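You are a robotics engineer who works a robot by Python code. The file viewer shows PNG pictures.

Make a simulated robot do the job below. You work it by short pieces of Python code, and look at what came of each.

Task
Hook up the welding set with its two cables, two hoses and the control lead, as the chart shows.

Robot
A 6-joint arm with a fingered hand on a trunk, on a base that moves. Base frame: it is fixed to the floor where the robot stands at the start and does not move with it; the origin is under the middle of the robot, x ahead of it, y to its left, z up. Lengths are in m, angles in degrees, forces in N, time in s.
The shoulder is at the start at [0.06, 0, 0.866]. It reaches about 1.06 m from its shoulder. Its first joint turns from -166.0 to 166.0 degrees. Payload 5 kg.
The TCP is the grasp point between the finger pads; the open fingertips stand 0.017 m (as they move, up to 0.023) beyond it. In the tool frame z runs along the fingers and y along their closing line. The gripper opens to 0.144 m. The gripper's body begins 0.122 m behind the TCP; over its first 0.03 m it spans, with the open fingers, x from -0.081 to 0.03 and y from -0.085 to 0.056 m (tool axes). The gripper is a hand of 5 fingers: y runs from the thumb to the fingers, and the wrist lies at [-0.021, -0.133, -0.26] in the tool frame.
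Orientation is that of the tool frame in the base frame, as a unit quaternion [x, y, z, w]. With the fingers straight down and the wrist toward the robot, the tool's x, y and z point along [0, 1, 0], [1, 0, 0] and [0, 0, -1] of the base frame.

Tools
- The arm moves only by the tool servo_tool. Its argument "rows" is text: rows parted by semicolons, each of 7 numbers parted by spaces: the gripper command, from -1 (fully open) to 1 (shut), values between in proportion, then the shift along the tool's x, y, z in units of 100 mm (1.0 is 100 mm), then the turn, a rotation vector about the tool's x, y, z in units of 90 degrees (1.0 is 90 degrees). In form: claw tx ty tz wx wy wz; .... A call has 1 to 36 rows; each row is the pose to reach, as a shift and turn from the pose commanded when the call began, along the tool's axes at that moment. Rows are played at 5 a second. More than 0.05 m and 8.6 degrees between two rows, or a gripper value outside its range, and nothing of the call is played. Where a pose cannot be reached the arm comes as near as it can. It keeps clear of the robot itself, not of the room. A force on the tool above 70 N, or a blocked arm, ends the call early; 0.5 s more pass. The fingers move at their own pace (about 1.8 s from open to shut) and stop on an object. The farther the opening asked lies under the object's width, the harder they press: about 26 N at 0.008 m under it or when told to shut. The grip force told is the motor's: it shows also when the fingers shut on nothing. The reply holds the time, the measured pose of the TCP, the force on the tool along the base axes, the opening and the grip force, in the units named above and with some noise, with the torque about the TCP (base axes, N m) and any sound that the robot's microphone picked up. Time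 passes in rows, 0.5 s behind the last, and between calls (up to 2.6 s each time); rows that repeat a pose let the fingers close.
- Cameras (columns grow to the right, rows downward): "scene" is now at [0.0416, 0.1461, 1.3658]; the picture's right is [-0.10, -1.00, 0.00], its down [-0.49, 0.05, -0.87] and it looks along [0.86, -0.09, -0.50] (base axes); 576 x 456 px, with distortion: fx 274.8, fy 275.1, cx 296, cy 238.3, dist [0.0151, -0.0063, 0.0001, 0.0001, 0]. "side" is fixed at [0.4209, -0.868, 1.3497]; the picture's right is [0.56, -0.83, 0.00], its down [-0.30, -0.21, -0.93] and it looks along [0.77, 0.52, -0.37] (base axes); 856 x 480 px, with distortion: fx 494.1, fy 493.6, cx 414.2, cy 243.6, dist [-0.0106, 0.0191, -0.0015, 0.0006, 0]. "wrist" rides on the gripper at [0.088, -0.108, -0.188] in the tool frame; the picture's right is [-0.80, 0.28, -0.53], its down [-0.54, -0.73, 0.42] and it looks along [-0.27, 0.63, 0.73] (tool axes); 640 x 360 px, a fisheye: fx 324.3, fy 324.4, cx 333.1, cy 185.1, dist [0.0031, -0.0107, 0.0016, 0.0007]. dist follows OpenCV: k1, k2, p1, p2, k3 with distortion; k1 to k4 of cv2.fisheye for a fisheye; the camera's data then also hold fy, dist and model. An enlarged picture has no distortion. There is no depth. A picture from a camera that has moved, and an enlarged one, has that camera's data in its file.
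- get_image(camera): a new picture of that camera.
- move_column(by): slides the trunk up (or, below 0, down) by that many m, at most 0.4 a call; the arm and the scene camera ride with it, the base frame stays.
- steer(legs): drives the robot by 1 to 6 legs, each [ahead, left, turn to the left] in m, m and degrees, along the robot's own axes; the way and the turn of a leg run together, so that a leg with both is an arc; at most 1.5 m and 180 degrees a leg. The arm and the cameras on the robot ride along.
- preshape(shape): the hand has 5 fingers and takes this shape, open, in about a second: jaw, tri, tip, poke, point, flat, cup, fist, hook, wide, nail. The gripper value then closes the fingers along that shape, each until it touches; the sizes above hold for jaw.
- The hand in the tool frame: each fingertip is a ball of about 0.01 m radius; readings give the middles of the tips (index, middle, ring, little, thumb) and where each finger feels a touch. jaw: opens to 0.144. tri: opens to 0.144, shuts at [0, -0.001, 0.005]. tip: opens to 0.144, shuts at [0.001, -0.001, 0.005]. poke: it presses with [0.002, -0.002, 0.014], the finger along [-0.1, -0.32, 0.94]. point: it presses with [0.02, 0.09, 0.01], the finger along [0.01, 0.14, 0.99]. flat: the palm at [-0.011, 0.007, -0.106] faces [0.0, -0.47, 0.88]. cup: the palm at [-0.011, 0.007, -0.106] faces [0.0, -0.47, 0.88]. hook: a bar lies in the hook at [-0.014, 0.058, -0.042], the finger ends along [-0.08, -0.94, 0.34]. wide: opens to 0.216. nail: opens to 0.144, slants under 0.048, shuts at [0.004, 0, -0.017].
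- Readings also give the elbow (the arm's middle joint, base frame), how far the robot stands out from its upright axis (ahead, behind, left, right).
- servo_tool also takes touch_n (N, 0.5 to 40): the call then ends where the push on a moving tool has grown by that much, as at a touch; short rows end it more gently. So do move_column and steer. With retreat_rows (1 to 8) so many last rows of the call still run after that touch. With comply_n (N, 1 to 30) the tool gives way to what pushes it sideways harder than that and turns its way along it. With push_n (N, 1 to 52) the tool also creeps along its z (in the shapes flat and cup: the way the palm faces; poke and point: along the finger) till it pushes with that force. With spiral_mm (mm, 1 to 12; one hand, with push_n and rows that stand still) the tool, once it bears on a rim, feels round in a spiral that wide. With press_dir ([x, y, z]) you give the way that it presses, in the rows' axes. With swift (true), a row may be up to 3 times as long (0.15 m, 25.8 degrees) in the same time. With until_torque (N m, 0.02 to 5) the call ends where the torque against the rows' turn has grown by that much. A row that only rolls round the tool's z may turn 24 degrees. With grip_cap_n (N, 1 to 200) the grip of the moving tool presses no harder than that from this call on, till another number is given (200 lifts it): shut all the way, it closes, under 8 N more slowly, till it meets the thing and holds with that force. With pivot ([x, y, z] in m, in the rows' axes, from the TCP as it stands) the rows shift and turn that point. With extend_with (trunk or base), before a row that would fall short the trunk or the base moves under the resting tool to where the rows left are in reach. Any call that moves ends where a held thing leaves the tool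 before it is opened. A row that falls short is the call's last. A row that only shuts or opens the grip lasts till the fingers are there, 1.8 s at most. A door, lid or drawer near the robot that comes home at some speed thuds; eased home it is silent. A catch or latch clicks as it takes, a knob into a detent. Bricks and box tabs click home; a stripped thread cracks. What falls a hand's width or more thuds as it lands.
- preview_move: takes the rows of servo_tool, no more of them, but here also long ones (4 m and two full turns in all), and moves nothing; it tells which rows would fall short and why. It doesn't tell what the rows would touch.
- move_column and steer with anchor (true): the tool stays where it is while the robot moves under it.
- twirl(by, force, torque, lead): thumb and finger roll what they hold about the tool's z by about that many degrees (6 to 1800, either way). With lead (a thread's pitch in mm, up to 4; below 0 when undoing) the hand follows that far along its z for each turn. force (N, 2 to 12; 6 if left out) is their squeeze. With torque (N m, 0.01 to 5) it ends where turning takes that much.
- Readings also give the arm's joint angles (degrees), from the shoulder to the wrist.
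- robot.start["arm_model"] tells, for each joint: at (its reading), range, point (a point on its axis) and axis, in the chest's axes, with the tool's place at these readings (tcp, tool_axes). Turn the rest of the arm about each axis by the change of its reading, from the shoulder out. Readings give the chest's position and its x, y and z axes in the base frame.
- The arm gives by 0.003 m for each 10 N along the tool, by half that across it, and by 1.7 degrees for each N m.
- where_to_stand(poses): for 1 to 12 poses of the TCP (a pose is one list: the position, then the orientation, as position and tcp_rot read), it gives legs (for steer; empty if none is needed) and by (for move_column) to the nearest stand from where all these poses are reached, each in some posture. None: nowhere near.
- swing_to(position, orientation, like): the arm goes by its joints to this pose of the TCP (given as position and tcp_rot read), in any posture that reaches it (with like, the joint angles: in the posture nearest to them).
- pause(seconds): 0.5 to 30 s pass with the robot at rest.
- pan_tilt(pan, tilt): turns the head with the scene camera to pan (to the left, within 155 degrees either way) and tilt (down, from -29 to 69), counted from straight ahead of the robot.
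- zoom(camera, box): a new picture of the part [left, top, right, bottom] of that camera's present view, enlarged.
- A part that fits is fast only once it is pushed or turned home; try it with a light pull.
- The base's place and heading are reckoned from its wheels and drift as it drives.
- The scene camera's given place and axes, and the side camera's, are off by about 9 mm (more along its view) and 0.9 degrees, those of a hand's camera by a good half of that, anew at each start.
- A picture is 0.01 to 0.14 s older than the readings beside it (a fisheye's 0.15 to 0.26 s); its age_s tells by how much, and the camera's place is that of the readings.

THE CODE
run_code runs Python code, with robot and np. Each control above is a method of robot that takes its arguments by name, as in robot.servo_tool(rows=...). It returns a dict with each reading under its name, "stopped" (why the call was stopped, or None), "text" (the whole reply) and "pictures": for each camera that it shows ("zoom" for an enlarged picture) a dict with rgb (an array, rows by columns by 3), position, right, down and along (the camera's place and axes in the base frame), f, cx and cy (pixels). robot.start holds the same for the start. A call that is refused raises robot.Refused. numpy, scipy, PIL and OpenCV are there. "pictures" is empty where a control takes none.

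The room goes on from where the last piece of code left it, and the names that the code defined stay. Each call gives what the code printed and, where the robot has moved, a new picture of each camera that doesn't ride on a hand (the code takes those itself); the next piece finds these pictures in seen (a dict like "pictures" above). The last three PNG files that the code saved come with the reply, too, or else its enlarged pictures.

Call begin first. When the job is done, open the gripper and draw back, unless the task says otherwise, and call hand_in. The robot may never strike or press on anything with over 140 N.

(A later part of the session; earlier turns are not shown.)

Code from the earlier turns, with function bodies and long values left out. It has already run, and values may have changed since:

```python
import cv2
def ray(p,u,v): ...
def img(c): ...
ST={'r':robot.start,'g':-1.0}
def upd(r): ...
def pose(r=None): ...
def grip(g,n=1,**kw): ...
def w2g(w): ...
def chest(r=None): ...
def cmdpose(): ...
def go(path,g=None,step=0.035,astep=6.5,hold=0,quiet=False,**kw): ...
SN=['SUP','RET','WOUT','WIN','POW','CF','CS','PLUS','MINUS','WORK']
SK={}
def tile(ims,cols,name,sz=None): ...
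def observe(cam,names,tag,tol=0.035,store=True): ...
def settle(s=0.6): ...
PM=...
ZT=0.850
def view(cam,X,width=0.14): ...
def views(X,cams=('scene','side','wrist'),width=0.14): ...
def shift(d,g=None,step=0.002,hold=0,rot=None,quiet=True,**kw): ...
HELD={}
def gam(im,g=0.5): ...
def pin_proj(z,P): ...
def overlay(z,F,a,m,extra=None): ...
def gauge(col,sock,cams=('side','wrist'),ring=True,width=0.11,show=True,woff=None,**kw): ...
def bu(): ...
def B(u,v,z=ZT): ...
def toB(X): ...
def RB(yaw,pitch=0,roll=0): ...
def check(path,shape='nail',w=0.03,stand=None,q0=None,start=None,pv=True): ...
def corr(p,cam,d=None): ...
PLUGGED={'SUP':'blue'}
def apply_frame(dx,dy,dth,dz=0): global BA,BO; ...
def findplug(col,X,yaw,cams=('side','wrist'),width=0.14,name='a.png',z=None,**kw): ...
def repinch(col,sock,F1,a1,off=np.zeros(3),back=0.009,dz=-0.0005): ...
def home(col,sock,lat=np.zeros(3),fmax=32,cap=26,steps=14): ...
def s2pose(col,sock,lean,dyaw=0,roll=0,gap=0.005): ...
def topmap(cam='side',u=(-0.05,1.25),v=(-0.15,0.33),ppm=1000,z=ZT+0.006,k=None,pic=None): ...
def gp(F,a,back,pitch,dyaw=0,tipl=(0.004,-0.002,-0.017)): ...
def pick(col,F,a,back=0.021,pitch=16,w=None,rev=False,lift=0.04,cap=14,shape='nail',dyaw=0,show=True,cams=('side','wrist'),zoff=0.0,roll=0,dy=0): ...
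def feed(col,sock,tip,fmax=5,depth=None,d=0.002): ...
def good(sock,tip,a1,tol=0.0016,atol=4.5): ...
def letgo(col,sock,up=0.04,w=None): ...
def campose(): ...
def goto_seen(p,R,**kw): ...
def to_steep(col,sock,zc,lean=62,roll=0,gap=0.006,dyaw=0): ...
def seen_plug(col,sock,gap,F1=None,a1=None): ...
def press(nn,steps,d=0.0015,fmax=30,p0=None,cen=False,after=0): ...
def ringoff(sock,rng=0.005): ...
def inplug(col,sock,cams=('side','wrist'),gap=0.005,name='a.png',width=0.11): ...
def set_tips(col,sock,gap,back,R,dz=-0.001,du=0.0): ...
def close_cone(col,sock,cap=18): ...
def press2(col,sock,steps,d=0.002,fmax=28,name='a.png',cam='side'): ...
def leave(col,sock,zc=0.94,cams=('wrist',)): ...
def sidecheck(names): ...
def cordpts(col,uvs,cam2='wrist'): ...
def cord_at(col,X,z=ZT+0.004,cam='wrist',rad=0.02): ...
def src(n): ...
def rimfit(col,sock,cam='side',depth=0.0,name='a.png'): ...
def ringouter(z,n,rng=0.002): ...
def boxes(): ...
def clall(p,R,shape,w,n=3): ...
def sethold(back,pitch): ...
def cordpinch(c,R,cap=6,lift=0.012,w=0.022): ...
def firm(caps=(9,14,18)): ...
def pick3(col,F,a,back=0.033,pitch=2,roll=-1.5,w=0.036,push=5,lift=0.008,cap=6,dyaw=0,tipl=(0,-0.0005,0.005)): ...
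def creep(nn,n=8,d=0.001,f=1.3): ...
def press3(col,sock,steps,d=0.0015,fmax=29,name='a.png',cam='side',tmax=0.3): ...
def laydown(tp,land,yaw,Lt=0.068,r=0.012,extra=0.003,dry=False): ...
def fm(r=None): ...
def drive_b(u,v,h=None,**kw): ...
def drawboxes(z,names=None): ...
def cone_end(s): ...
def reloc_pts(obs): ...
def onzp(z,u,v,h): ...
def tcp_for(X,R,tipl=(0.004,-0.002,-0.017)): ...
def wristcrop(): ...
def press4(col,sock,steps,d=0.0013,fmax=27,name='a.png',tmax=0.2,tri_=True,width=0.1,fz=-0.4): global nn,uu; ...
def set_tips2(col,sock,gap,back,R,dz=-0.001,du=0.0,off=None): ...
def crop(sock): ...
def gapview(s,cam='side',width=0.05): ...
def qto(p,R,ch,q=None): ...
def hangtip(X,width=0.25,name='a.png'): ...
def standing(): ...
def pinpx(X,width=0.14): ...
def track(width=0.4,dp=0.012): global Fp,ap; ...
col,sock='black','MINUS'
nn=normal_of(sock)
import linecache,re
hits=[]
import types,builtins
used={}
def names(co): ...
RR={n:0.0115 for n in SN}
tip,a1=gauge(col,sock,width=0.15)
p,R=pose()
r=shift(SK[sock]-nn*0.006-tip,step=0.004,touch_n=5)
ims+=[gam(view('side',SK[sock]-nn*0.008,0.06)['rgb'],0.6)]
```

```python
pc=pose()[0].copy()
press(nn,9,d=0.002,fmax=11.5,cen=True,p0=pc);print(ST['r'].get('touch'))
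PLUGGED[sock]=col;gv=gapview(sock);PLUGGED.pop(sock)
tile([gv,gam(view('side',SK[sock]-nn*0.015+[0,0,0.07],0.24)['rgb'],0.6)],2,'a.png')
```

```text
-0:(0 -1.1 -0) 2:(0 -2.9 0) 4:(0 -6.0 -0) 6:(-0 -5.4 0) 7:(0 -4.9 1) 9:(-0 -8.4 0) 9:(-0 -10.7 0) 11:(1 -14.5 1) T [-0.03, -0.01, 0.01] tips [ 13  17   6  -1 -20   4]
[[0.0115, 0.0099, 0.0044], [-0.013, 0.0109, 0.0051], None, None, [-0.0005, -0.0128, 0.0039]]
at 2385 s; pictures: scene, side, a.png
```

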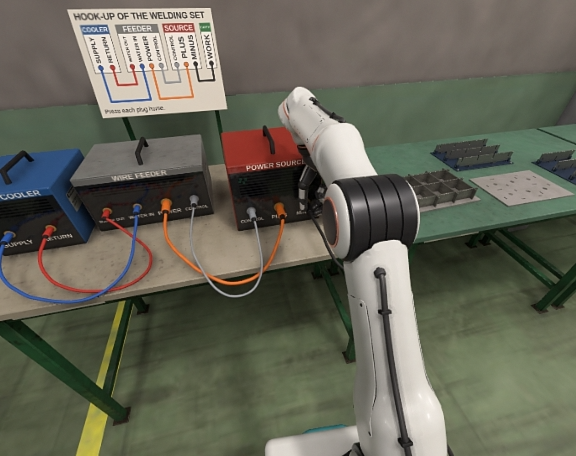

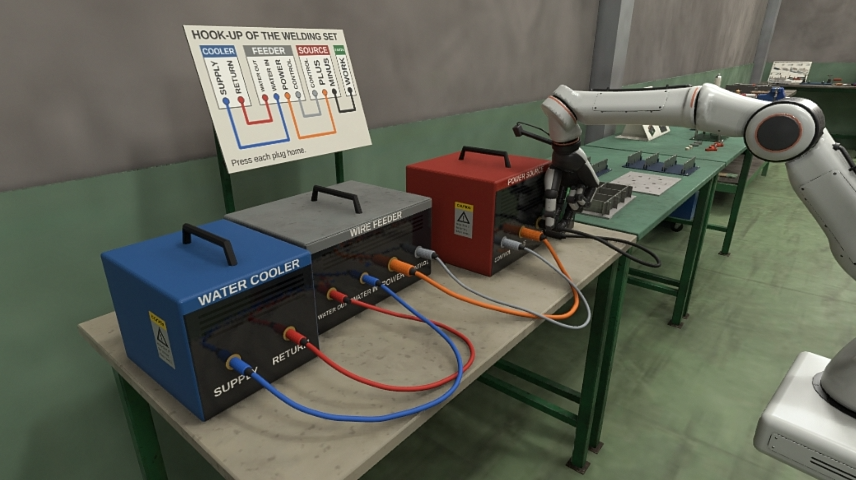

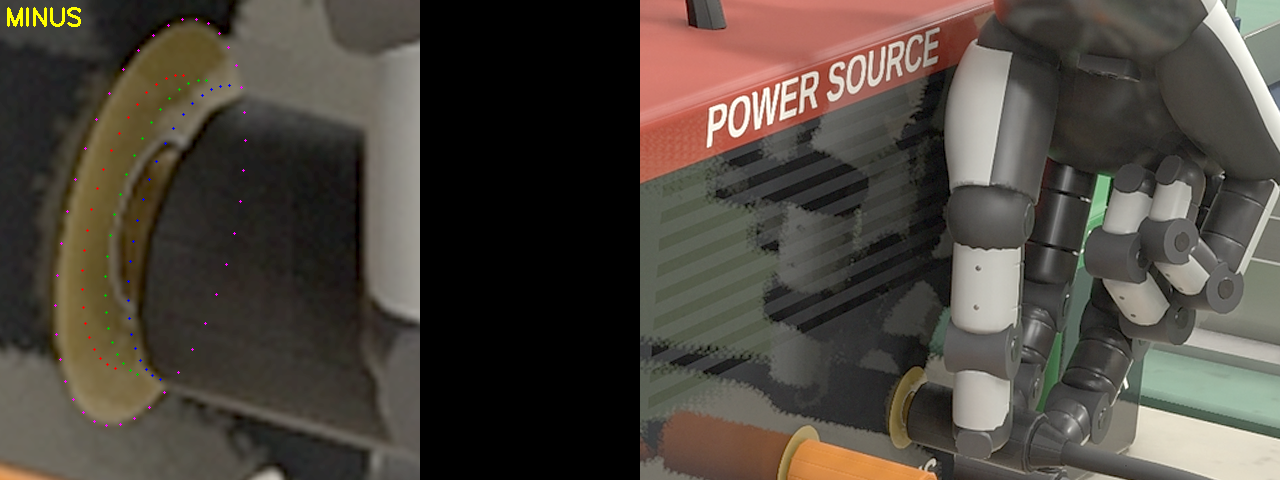

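```python
letgo(col,sock,w=0.038)
r=shift(-nn*0.05+np.array([0,0,0.02]),step=0.01,touch_n=6);print(r['stopped'])
upd(robot.preshape(shape='tip'));ST['g']=-1;ST['cmd']=None
grip(w2g(0.034),3);settle();ST['cmd']=pose()
F1,a1,off=inplug(col,sock,name=None)
tile(HELD['ims']+[gam(img('wrist')['rgb'],0.7),gam(view('scene',B(0.98,0.05,0.9),0.45)['rgb'],0.65)],2,'a.png')
b=chest();st=(b[0][0],b[0][1],np.degrees(np.arctan2(b[1][1,0],b[1][0,0])),0.76)
for roll in (0,6):
    pp,R=s2pose(col,sock,62,roll=roll,gap=0.005);print(clall(pp,R,'tip',0.034,n=4))
    check([(pp+[0,0,0.045],R),(pp+nn*0.015,R)],'tip',stand=st)
```

```text
None
ring doubtful [ 0.0001 -0.0045  0.    ] 0.04
ring [0. 0. 0.] 0.04 face [ 0.1 -8.7 -0.8] rear [  0.1 -58.7  -1.6] (array([0.13, 0.42]), array([-0.2,  0. ]))
[(28, 'thumb', 'cord PLUS'), (41, 'thumb', 'plug PLUS'), (42, 'curled', 'table'), (54, 'index', 'source')]
[0.926 0.105 0.971] [-15.  -9. 111. -85.  56. 143.] min|j6| 56 maxj4 111 (0.054, 'index', 'source') 
[0.926 0.12  0.926] [-15.  -6. 113. -90.  54. 152.] min|j6| 54 maxj4 113 (0.022, 'thumb', 'cord PLUS') 
[(34, 'thumb', 'cord PLUS'), (39, 'curled', 'table'), (42, 'thumb', 'plug PLUS'), (54, 'index', 'source')]
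[0.927 0.105 0.971] [-14. -10. 109. -77.  54. 141.] min|j6| 54 maxj4 109 (0.054, 'index', 'source') 
[0.926 0.12  0.926] [-14.  -6. 112. -82.  50. 150.] min|j6| 50 maxj4 112 (0.028, 'thumb', 'cord PLUS')
at 2397 s; pictures: scene, side, a.png
```

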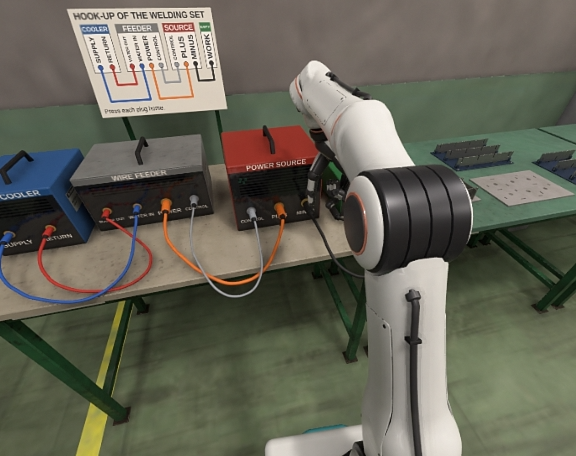

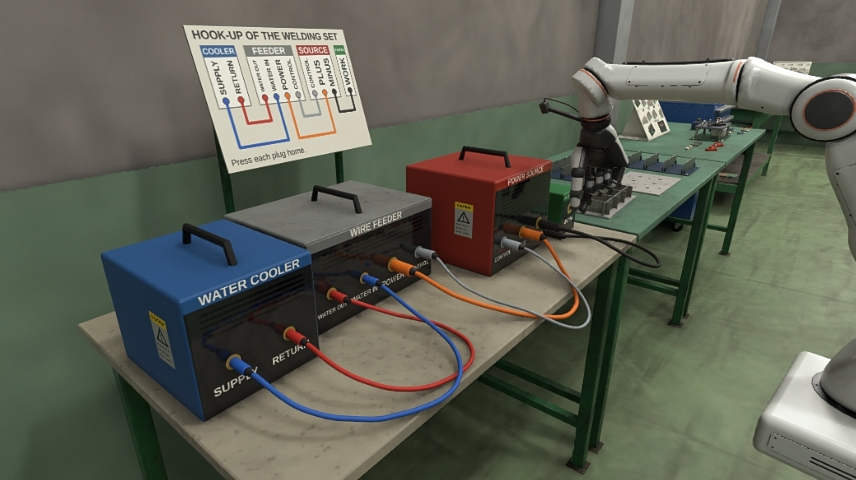

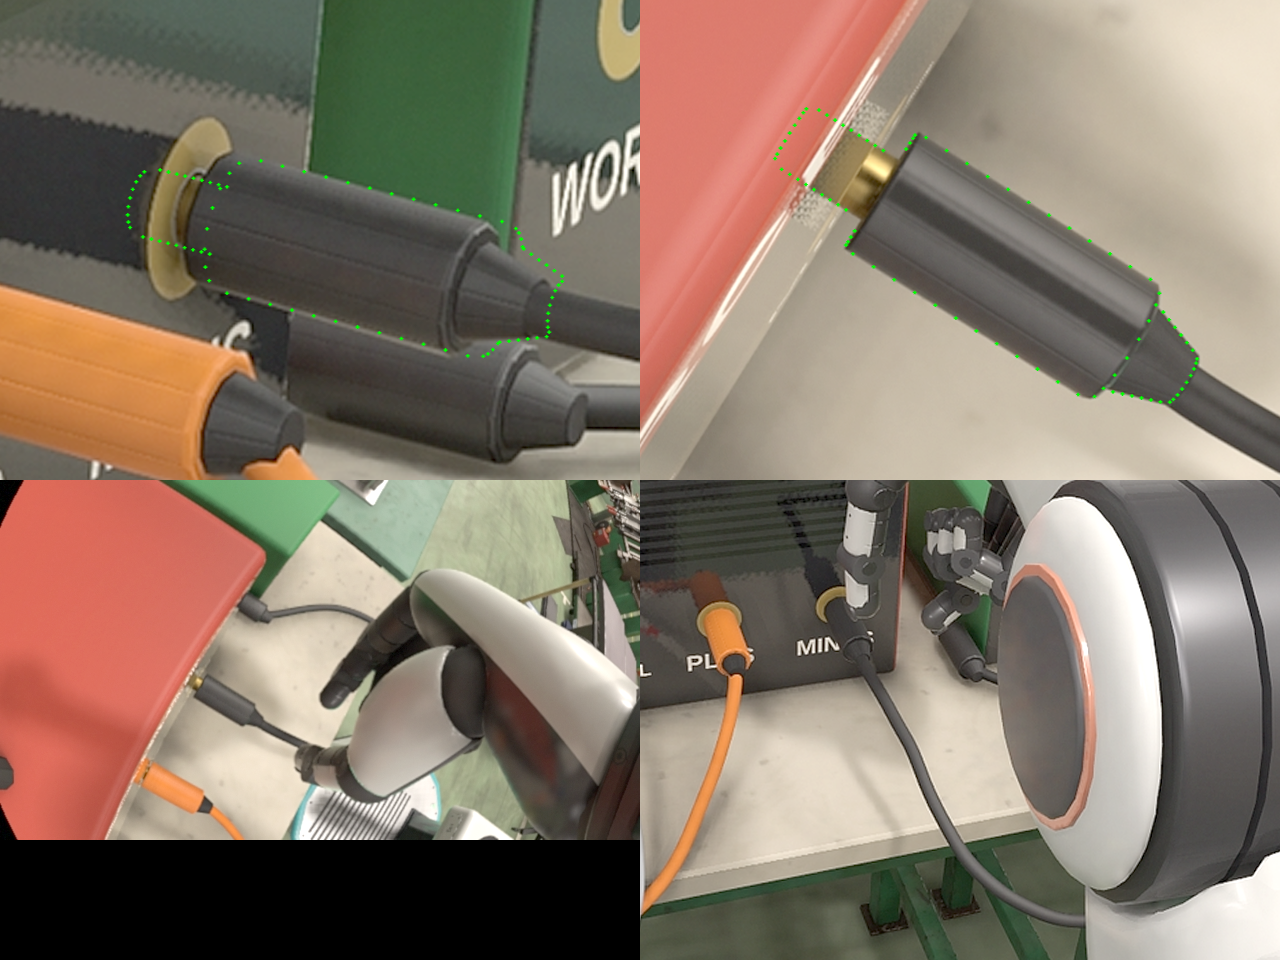

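```python
R2=to_steep(col,sock,0.76,gap=0.0055,roll=0)
off,sc=ringoff(sock);print(off,sc)
F1,a1,off2=inplug(col,sock)
print(fm())
```

```text
[0.927 0.085 0.991] [-14.   1. 109. -71.  64. 119.] min|j6| 64 maxj4 109 (0.072, 'thumb', 'plug PLUS') 
every row is in reach
[1.4948, -1.1426, 0.7595] None
[0.926 0.095 0.971] [-16. -11. 112. -85.  56. 142.] min|j6| 56 maxj4 112 (0.056, 'thumb', 'cord PLUS') 
[0.926 0.105 0.944] [-15.  -9. 114. -88.  55. 148.] min|j6| 55 maxj4 114 (0.04, 'thumb', 'cord PLUS') 
[0.926 0.12  0.926] [-15.  -6. 113. -90.  54. 152.] min|j6| 54 maxj4 113 (0.022, 'thumb', 'cord PLUS') 
every row is in reach
[-0.0011 -0.0026  0.    ] 0.38
ring [-0.9 -2.7  0. ] 0.38 face [-0.  -4.7 -0.1] rear [ -0.3 -54.7  -1.7] (array([0.18, 0.16]), array([-0.1,  0. ]))
[-0.2607 -0.3169  0.17  ]
at 2407 s; pictures: scene, side, a.png
```

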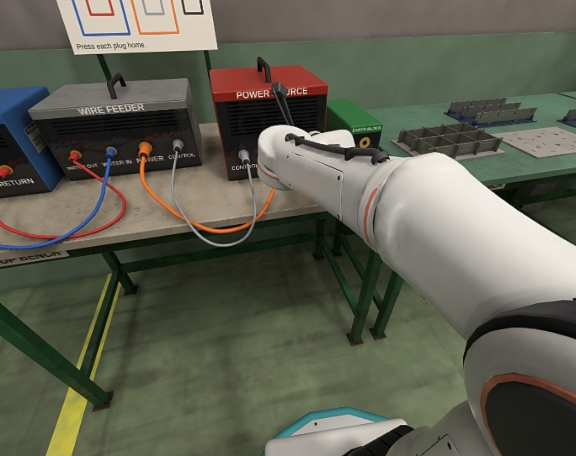

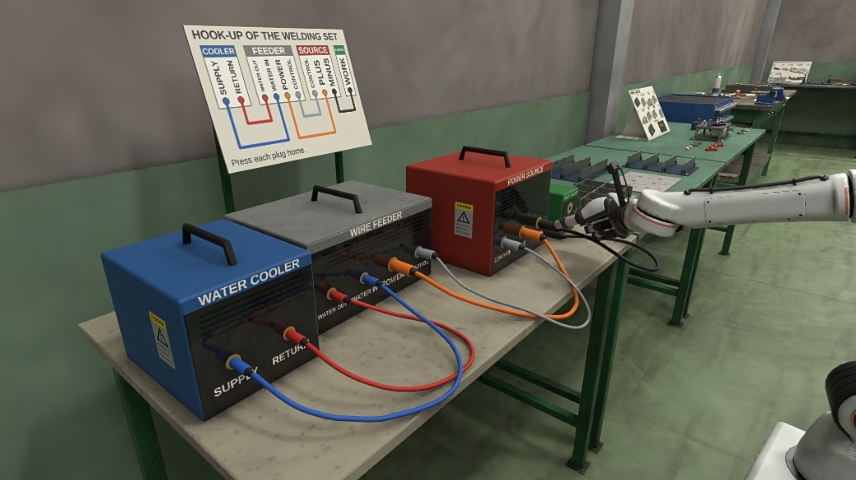

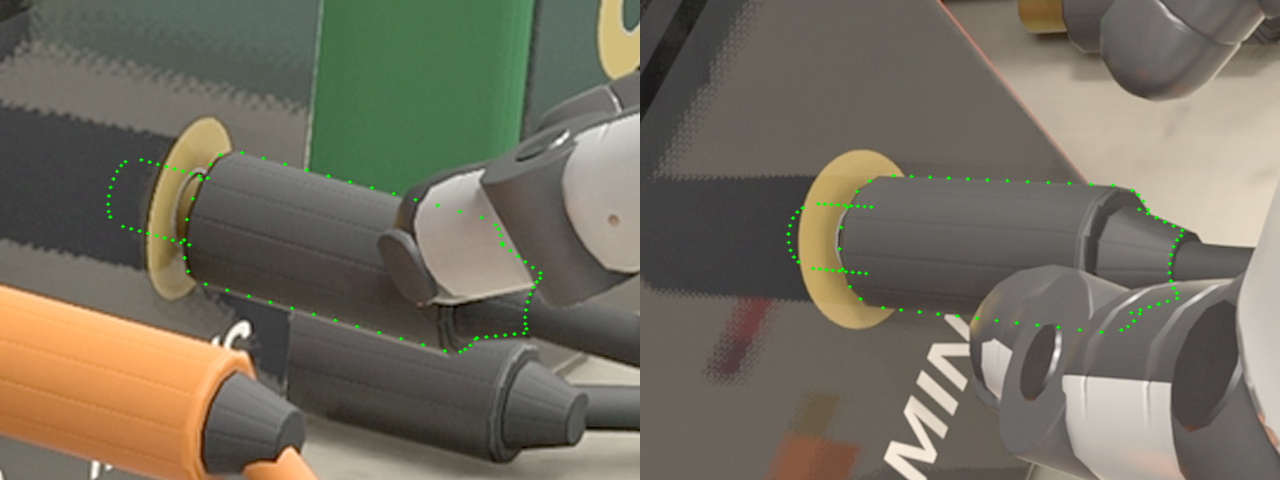

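```python
set_tips2(col,sock,0.0052,0.012,R2,dz=-0.002,off=off)
close_cone(col,sock,cap=7)
tile([HELD['i1'],HELD['i2'],HELD['i3']],2,'a.png')
```

```text
tcp-target [-0.5 -0.6 -0.2]
closed F -1.8 -3.3 1.6 7.0 [  2   9   7   0 -20   5] None
at 2415 s; pictures: scene, side, a.png
```

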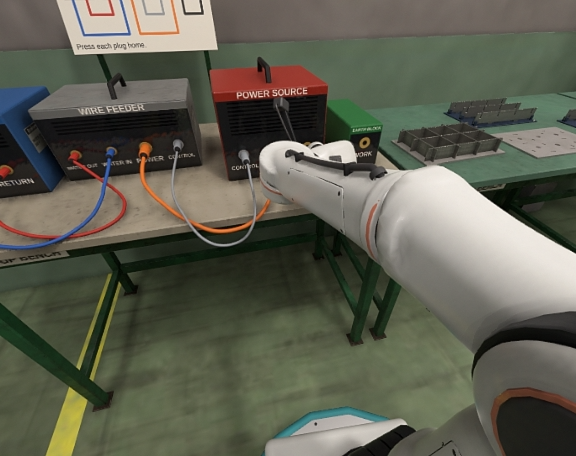

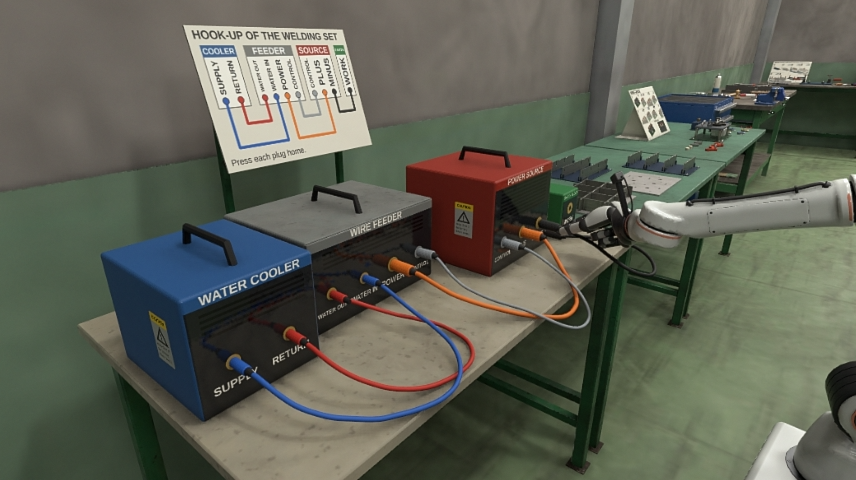

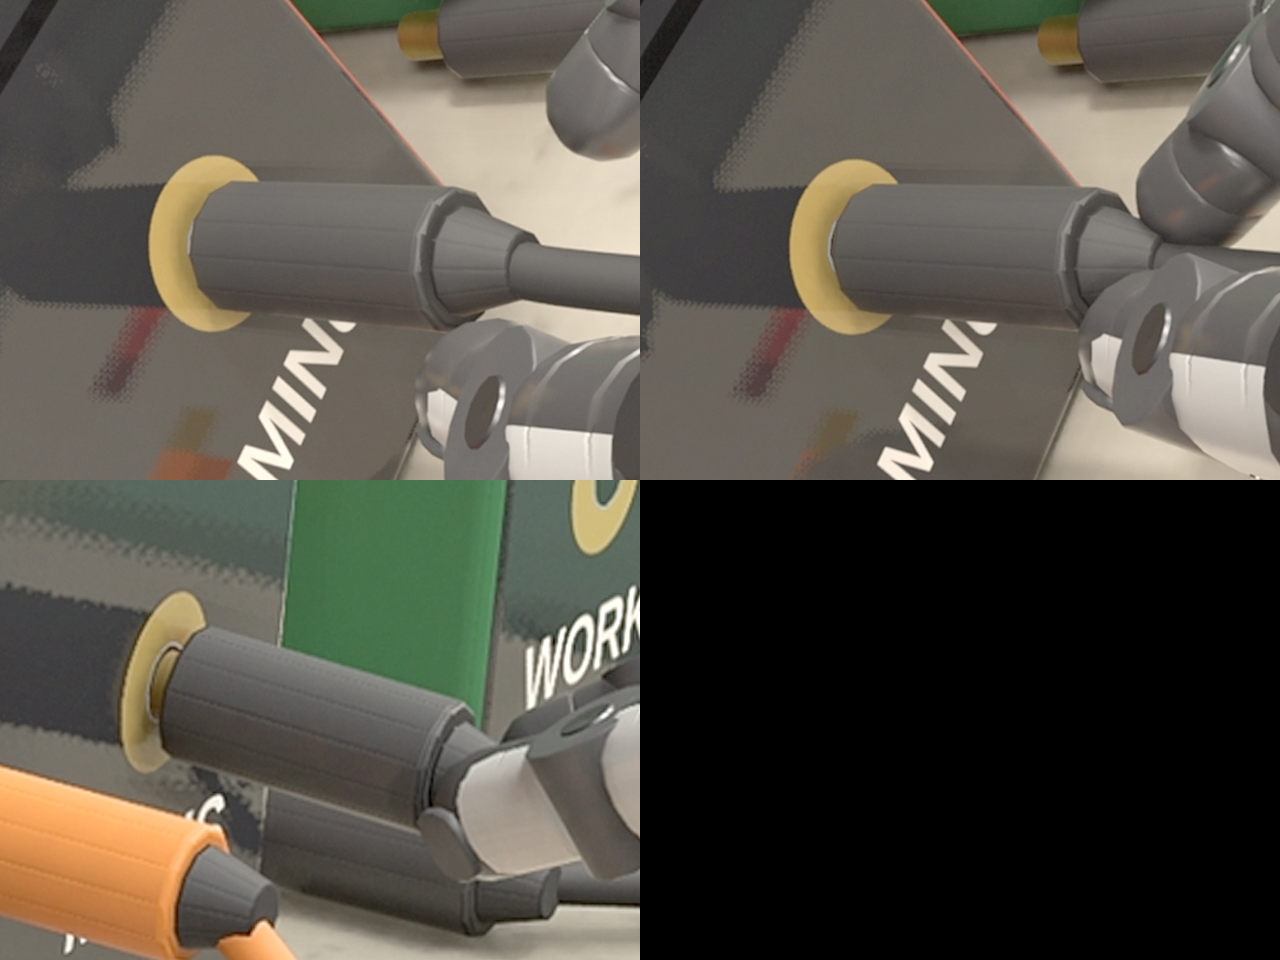

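```python
grip(1,3,grip_cap_n=10);print(fm())
ok=press4(col,sock,14,d=0.0017,tri_=False,tmax=0.4,fz=0.5,fmax=29);print(ok)
```

```text
[-1.4732 -3.5188  1.6   ]
0:(0 -8.9 1) T [-0.09, 0.0, 0.06] tips [  2   7   6   0 -20   5]
0:(-1 -11.5 1) T [-0.09, 0.0, 0.06] tips [  2   8   6   0 -20   5]
0:(-2 -15.3 -1) T [-0.1, -0.02, 0.07] tips [  3   8   7   0 -18   4]
-1:(-0 -17.8 0) T [-0.1, 0.01, 0.12] tips [  3   8   7   0 -18   4]
0:(-1 -23.1 -0) T [-0.16, -0.01, 0.11] tips [  2   9   7   0 -18   4]
6:(-1 -18.6 1)['heard: snap'] T [-0.09, 0.0, 0.08] tips [  2   9   7   0 -19   5]
end: f 18.6 T -0.09 skew 1.2 9.9 None
True
at 2425 s; pictures: scene, side, a.png
```

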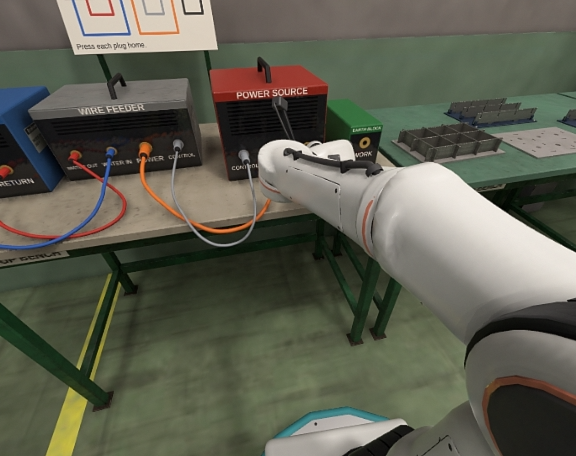

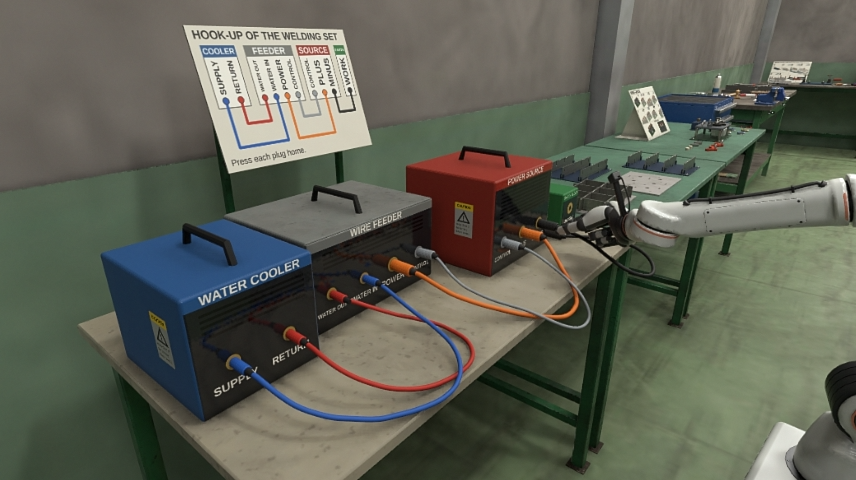

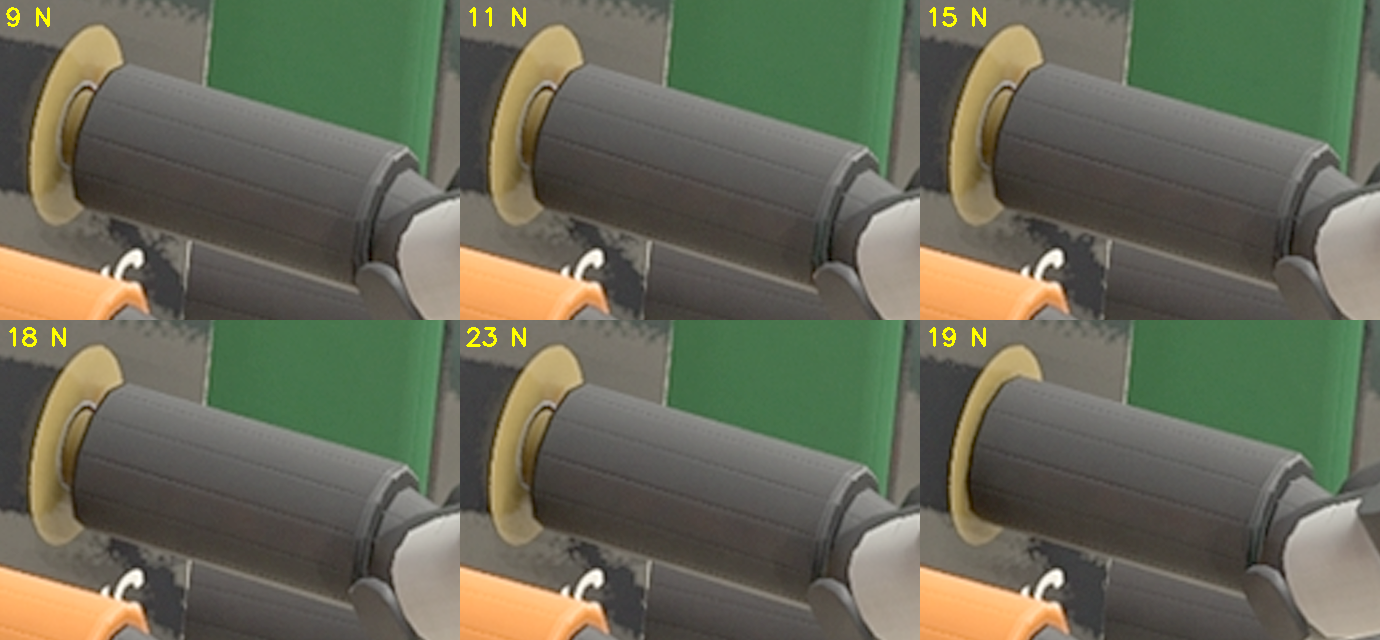

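```python
leave(col,sock)
path=[(B(1.0,0.03,1.12),RB(92,35))];check(path,'tip',0.036);go(path,step=0.02,astep=4,quiet=True);settle()
r=drive_b(0.95,-0.59,touch_n=8)
path=[(B(1.25,0.02,1.2),RB(90,25))];check(path,'tip',0.036);go(path,step=0.02,astep=4,quiet=True)
upd(robot.pan_tilt(pan=-5,tilt=38));settle(1)
got=observe('scene',['WORK'],'r',tol=0.042,store=False)
z1=view('scene',B(0.85,0.15,0.92),0.7);im=drawboxes(z1)
for s in PLUGGED:
    u=pin_proj(z1,cone_end(s));cv2.circle(im,(int(u[0]),int(u[1])),2,(0,255,0),-1)
tile([im,gapview('MINUS')],2,'b.png')
tile([topmap('scene',u=(0.75,1.35),v=(-0.25,0.3),ppm=1400,z=ZT+0.008)],1,'a.png')
```

```text
[1.4945, -1.1435, 0.9367] None
[1.   0.03 1.12] [ -4. -11. 102. -60.  69.  91.] min|j6| 52 maxj4 126 (0.096, 'thumb', 'cord MINUS') 
every row is in reach
[1.5932, -1.1577, 79.3] None
at [ 0.948 -0.59 ] 83.3 hand [1.101 0.026 1.121]
[1.25 0.02 1.2 ] [ 15.   4.  72. -52.  83.  55.] min|j6| 70 maxj4 98 (0.191, 'thumb', 'source') 
every row is in reach
scene r ['WORK']
at 2443 s; pictures: scene, side, b.png, a.png
```

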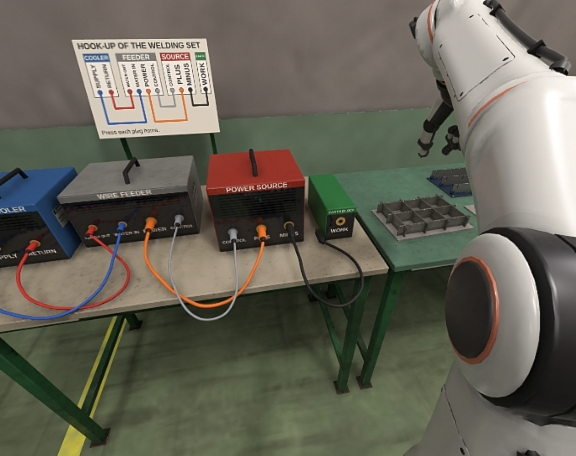

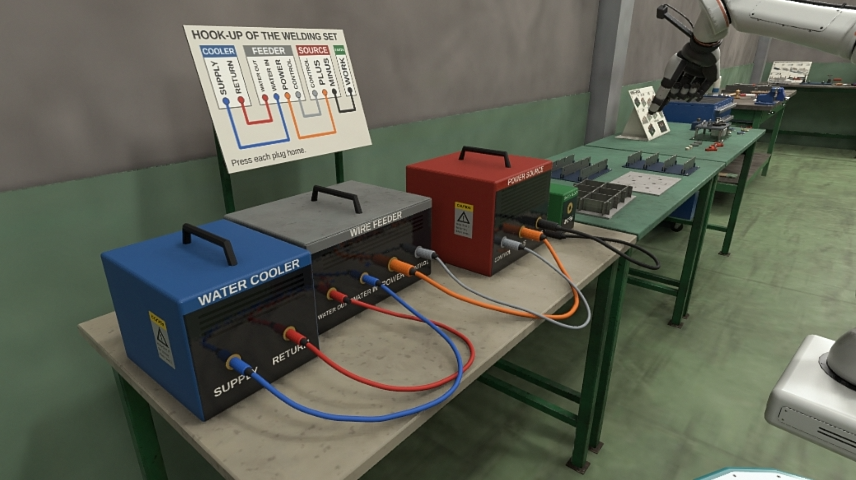

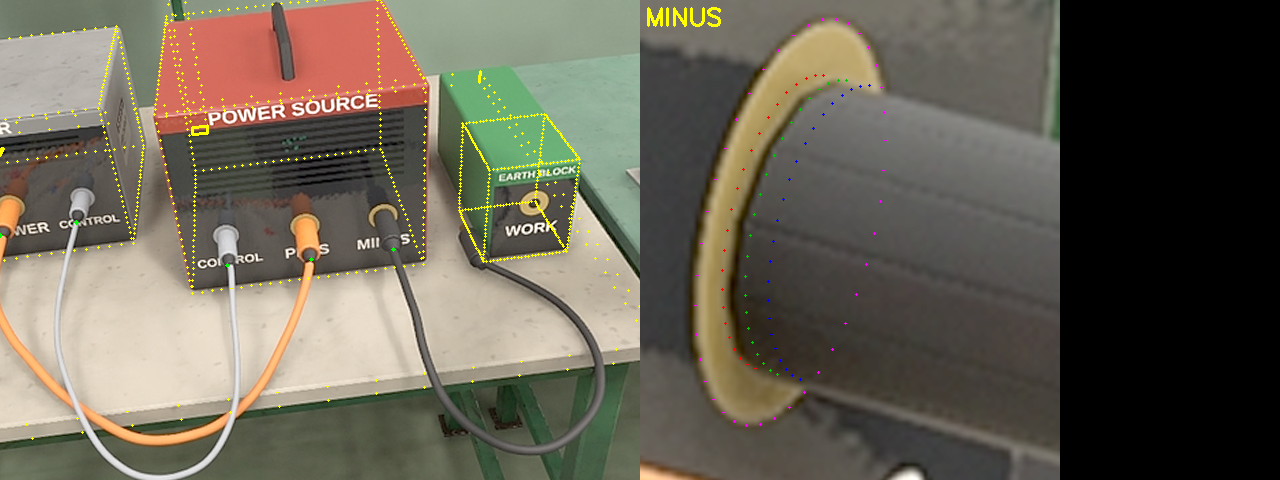

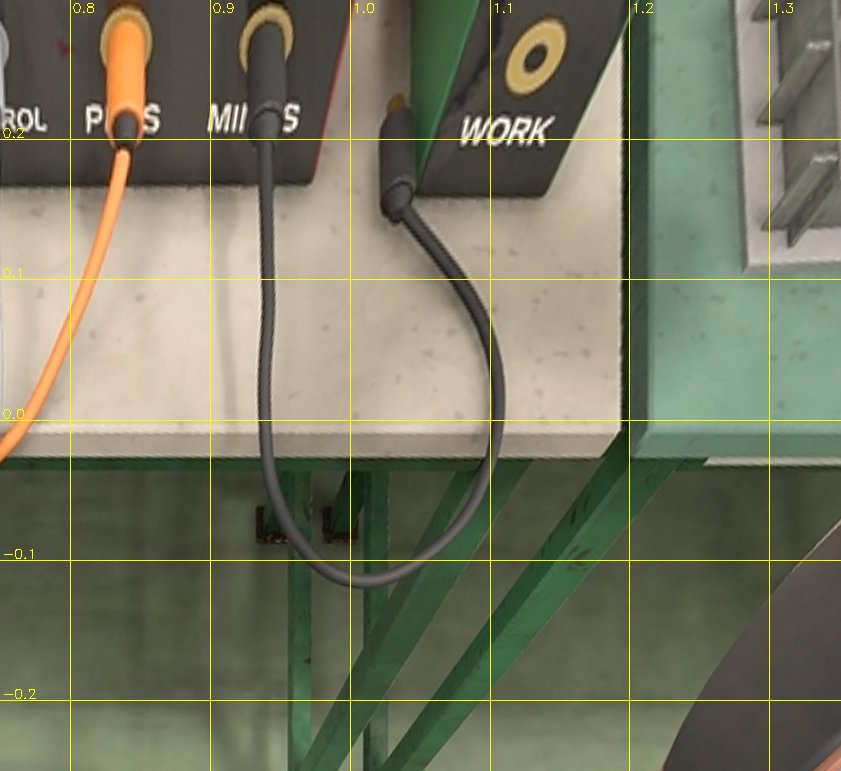

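```python
obs=[(corr(o['p'],'scene'),SK[n],np.array(o['c'],float),4) for n,o in got.items()]
xx=reloc_pts(obs+[(z1,cone_end(s),np.array(uv,float),0.5) for s,uv in (('POW',(5,234)),('CF',(77,223)),('CS',(229,262)),('PLUS',(310,258)),('MINUS',(393,249)))])
apply_frame(*xx)
Fp,ap=findplug('black',B(1.035,0.185,ZT),92,cams=('scene',),width=0.14,dp=0.005,da=6,name=None)
zs=views(B(1.085,0.09,0.865),('scene','side'),0.22);ims=[]
for z in zs:
    im=np.ascontiguousarray(overlay(z,Fp,ap,PM['cable'])).copy()
    for uv_ in ((1.06,0.125),(1.083,0.095),(1.10,0.05)):
        for h_,c_ in ((0.855,(255,0,0)),(0.865,(0,200,255)),(0.875,(255,255,0))):
            u=pin_proj(z,B(*uv_,h_));cv2.circle(im,(int(u[0]),int(u[1])),2,c_,-1)
    ims.append(im)
tile(ims,2,'a.png')
```

```text
[0.3 4. ] -0.39 [ 0.4 -0.2 -2.7 -0.4  0.2 -1.6 -1.3  0.8  0.2  0.1  0.1 -0.4]
black [1.0312 0.2007 0.8626] yaw 91.1 pitch -0.2 (array([0.29]), array([], dtype=float64))
at 2443 s; pictures: a.png
```

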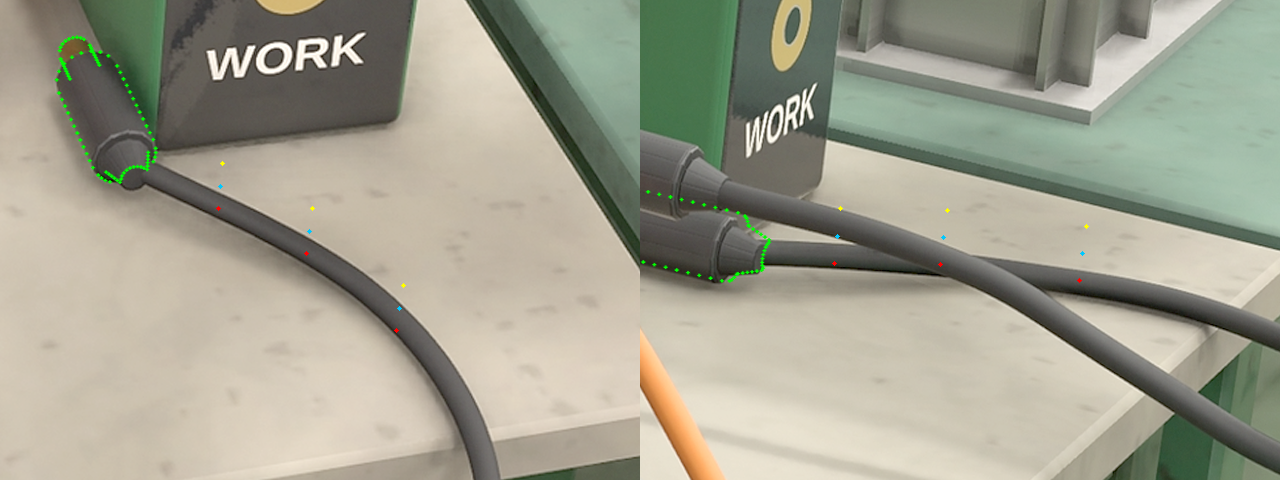

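```python
upd(robot.preshape(shape='nail'));ST['g']=-1;ST['cmd']=None;grip(w2g(0.022),3,grip_cap_n=200);settle();ST['cmd']=pose()
cpt=B(1.082,0.096,ZT+0.0125)
for yaw,pitch in ((118,18),(118,25),(112,18),(112,25)):
    R=RB(yaw,pitch,2.5);print(yaw,pitch,clall(tcp_for(cpt,R),R,'nail',0.022,n=4))
Rc=RB(114,22,2.5);pc_=tcp_for(cpt,Rc)
path=[(B(1.12,0.04,1.05),Rc),(pc_+[0,0,0.045],Rc)]
check(path+[(pc_,Rc)],'nail',0.022)
r=go(path,step=0.015,astep=4,touch_n=6,quiet=True);print(r['stopped']);settle(1)
z=view('wrist',B(1.075,0.105,0.856),0.14);im=np.ascontiguousarray(gam(z['rgb'],0.6)).copy()
for uv_ in ((1.06,0.125),(1.082,0.096),(1.10,0.05)):
    u=pin_proj(z,B(*uv_,0.856));cv2.circle(im,(int(u[0]),int(u[1])),3,(255,0,0),-1)
tile([im,gam(view('side',B(1.1,0.1,0.92),0.25)['rgb'],0.6)],2,'a.png')
```

```text
118 18 [(1, 'index', 'table'), (35, 'index', 'earth'), (76, 'camera', 'source'), (96, 'thumb', 'cord MINUS')]
118 25 [(1, 'index', 'table'), (39, 'index', 'earth'), (99, 'camera', 'source'), (100, 'thumb', 'cord MINUS')]
112 18 [(1, 'index', 'table'), (40, 'index', 'earth'), (64, 'camera', 'source'), (91, 'thumb', 'cord MINUS')]
112 25 [(1, 'index', 'table'), (43, 'index', 'earth'), (88, 'camera', 'source'), (94, 'thumb', 'cord MINUS')]
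[1.12 0.04 1.05] [  7.  -5. 101. -36.  56.  54.] min|j6| 56 maxj4 101 (0.139, 'index', 'earth') 
[1.082 0.099 0.89 ] [  1.   8. 109. -47.  37.  83.] min|j6| 37 maxj4 109 (0.041, 'index', 'earth') 
[1.082 0.099 0.845] [  1.  12. 112. -52.  32.  92.] min|j6| 32 maxj4 112 (0.03, 'curled', 'table') 
every row is in reach
None
at 2464 s; pictures: scene, side, a.png
```

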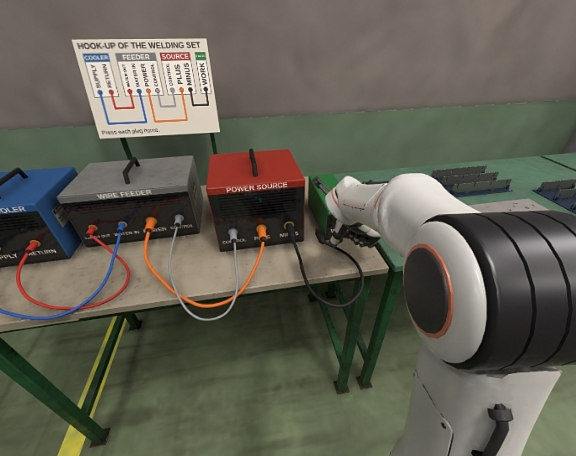

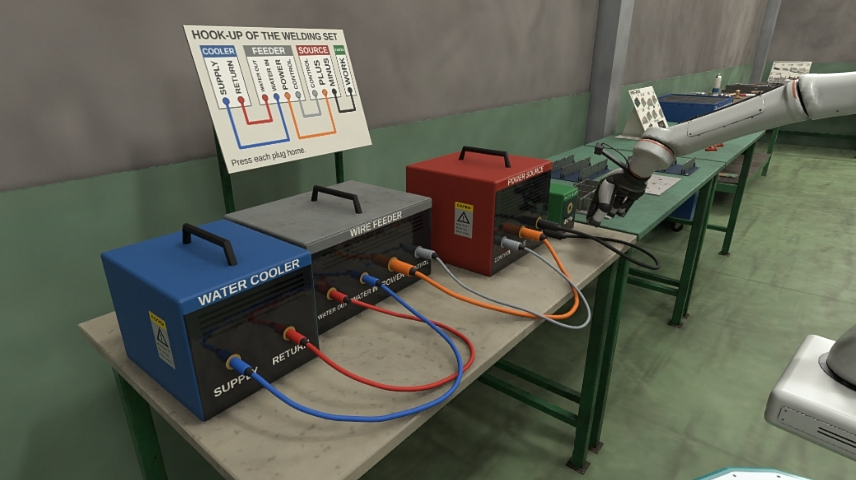

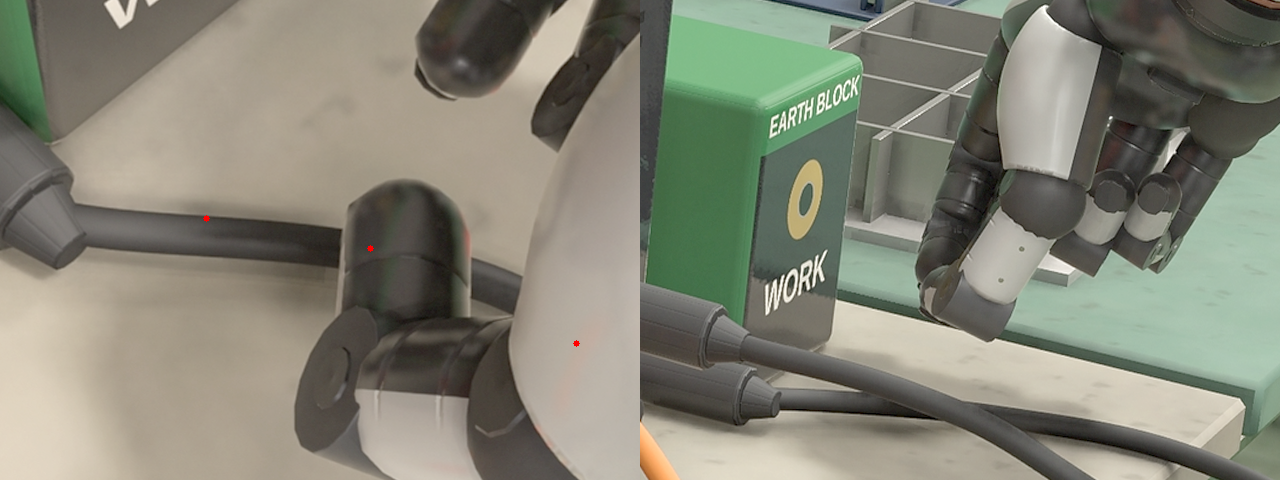

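```python
def onz_(z,px,py,h):
    o,d=ray(z,px,py);return o+d*(h-o[2])/d[2]
c1,c2,c3=[onz_(z,*p_,0.857) for p_ in ((170,234),(275,242),(335,248))];print(toB(c1),toB(c2),toB(c3))
dd=toB(c1)-toB(c3);print(np.degrees(np.arctan2(dd[1],dd[0])))
Rc=RB(122,24,2.5);cc_=c2.copy();cc_[2]=ZT+0.0125;print(clall(tcp_for(cc_,Rc),Rc,'nail',0.022,n=4))
ok=cordpinch(c2,Rc,cap=6,lift=0.006,w=0.021)
tile([gam(view('wrist',c2,0.16)['rgb'],0.6),gam(view('scene',B(1.06,0.1,0.88),0.25)['rgb'],0.6)],2,'a.png')
```

```text
[1.0514 0.1274 0.857 ] [1.067  0.1109 0.857 ] [1.0758 0.1011 0.857 ]
132.88237979539034
[(1, 'index', 'table'), (21, 'index', 'earth'), (85, 'thumb', 'cord MINUS'), (86, 'camera', 'source')]
err [-0.3363  0.6709 -0.1779] [-0.21  0.24  0.09]
down to 0.2 mm [0.48, -0.09, 1.26] [[-0.003, 0.0171, -0.0069], None, None, None, None]
shut 0.0026 5.4 [[-0.002, 0.015, -0.0067], None, None, None, [-0.0024, -0.0069, -0.006]]
lifted 0.0023 3.2 [0.07, 0.22, -0.7] None
at 2475 s; pictures: scene, side, a.png
```

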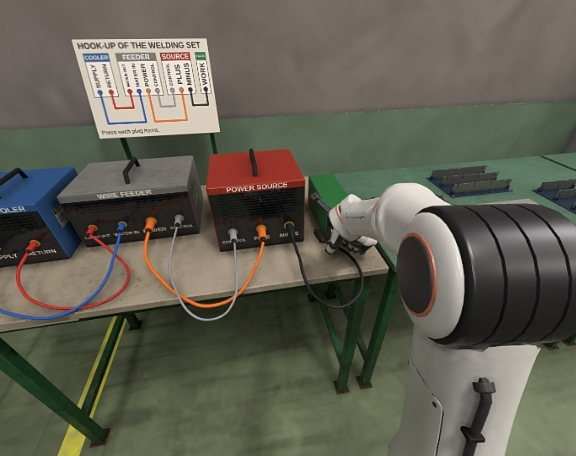

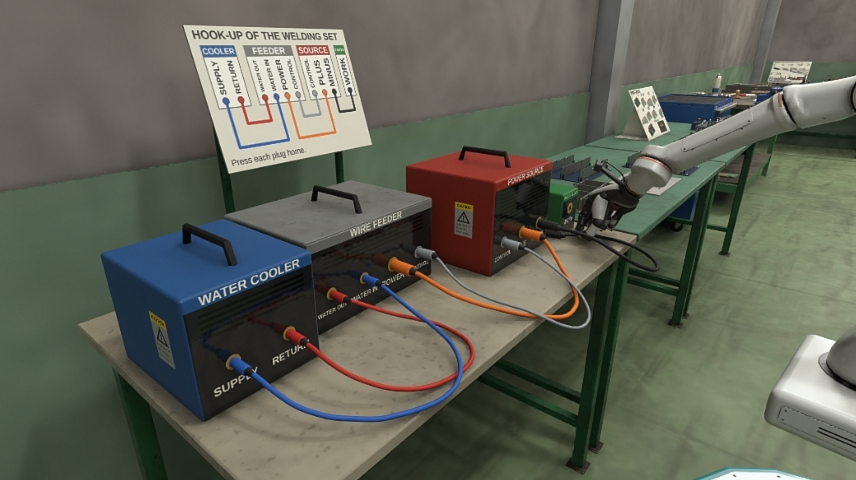

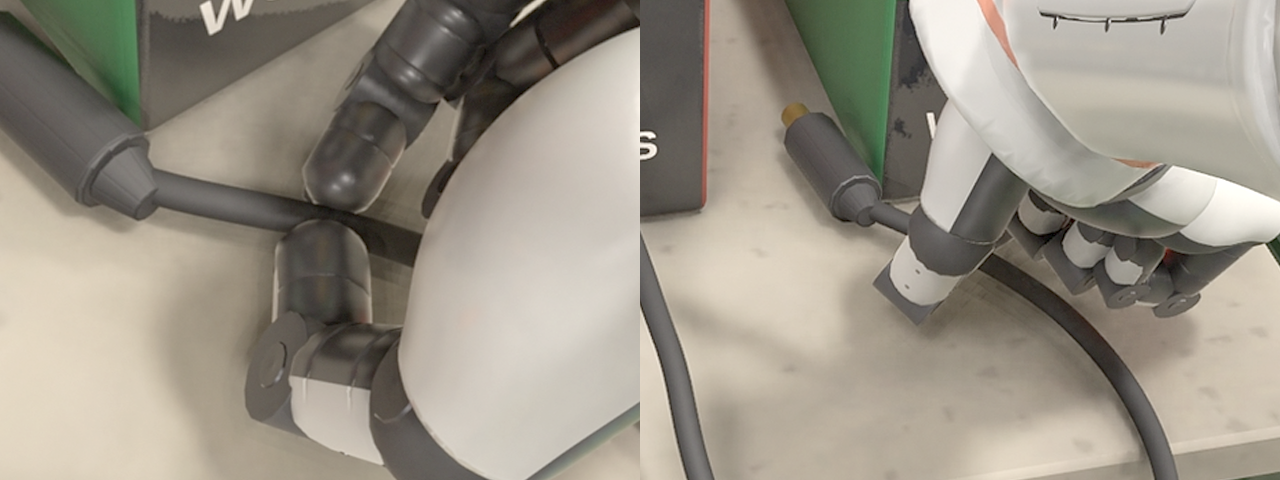

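```python
p,R=cmdpose();TLn=np.array([0.004,-0.002,-0.017]);Xg=p+R.apply(TLn);xg=toB(Xg);print(xg)
ims=[]
for (du,dv,yaw) in ((0.012,-0.04,120),(0.03,-0.07,116)):
    Rn=RB(yaw,24,2.5);r=go((B(xg[0]+du,xg[1]+dv,xg[2])-Rn.apply(TLn),Rn),step=0.003,astep=1,touch_n=5,quiet=True);r2=settle(0.6);print(r['stopped'],r2['mean force'],r2['grip_width'],r2['grasp_force'])
    Fp,ap=findplug('black',B(1.035+du*0.5,0.178+dv*0.95,ZT),96,cams=('scene','wrist'),width=0.16,dp=0.008,da=8,name=None)
    ims+=[overlay(view(c_,B(1.06,0.1,0.87),0.25),Fp,ap,PM['cable']) for c_ in ('scene','wrist')]
tile(ims,2,'a.png')
```

```text
[1.0664 0.1094 0.8686]
None [0.55, 0.33, -0.58] 0.0021 3.0
black [1.0312 0.1601 0.8621] yaw 123.4 pitch 0.1 (array([0.29, 0.36]), array([-2. , -0.9]))
None [0.62, 0.12, -0.64] 0.0021 3.3
black [1.0454 0.1282 0.8626] yaw 133.4 pitch -1.6 (array([0.35, 0.41]), array([-0.7,  0. ]))
at 2483 s; pictures: scene, side, a.png
```

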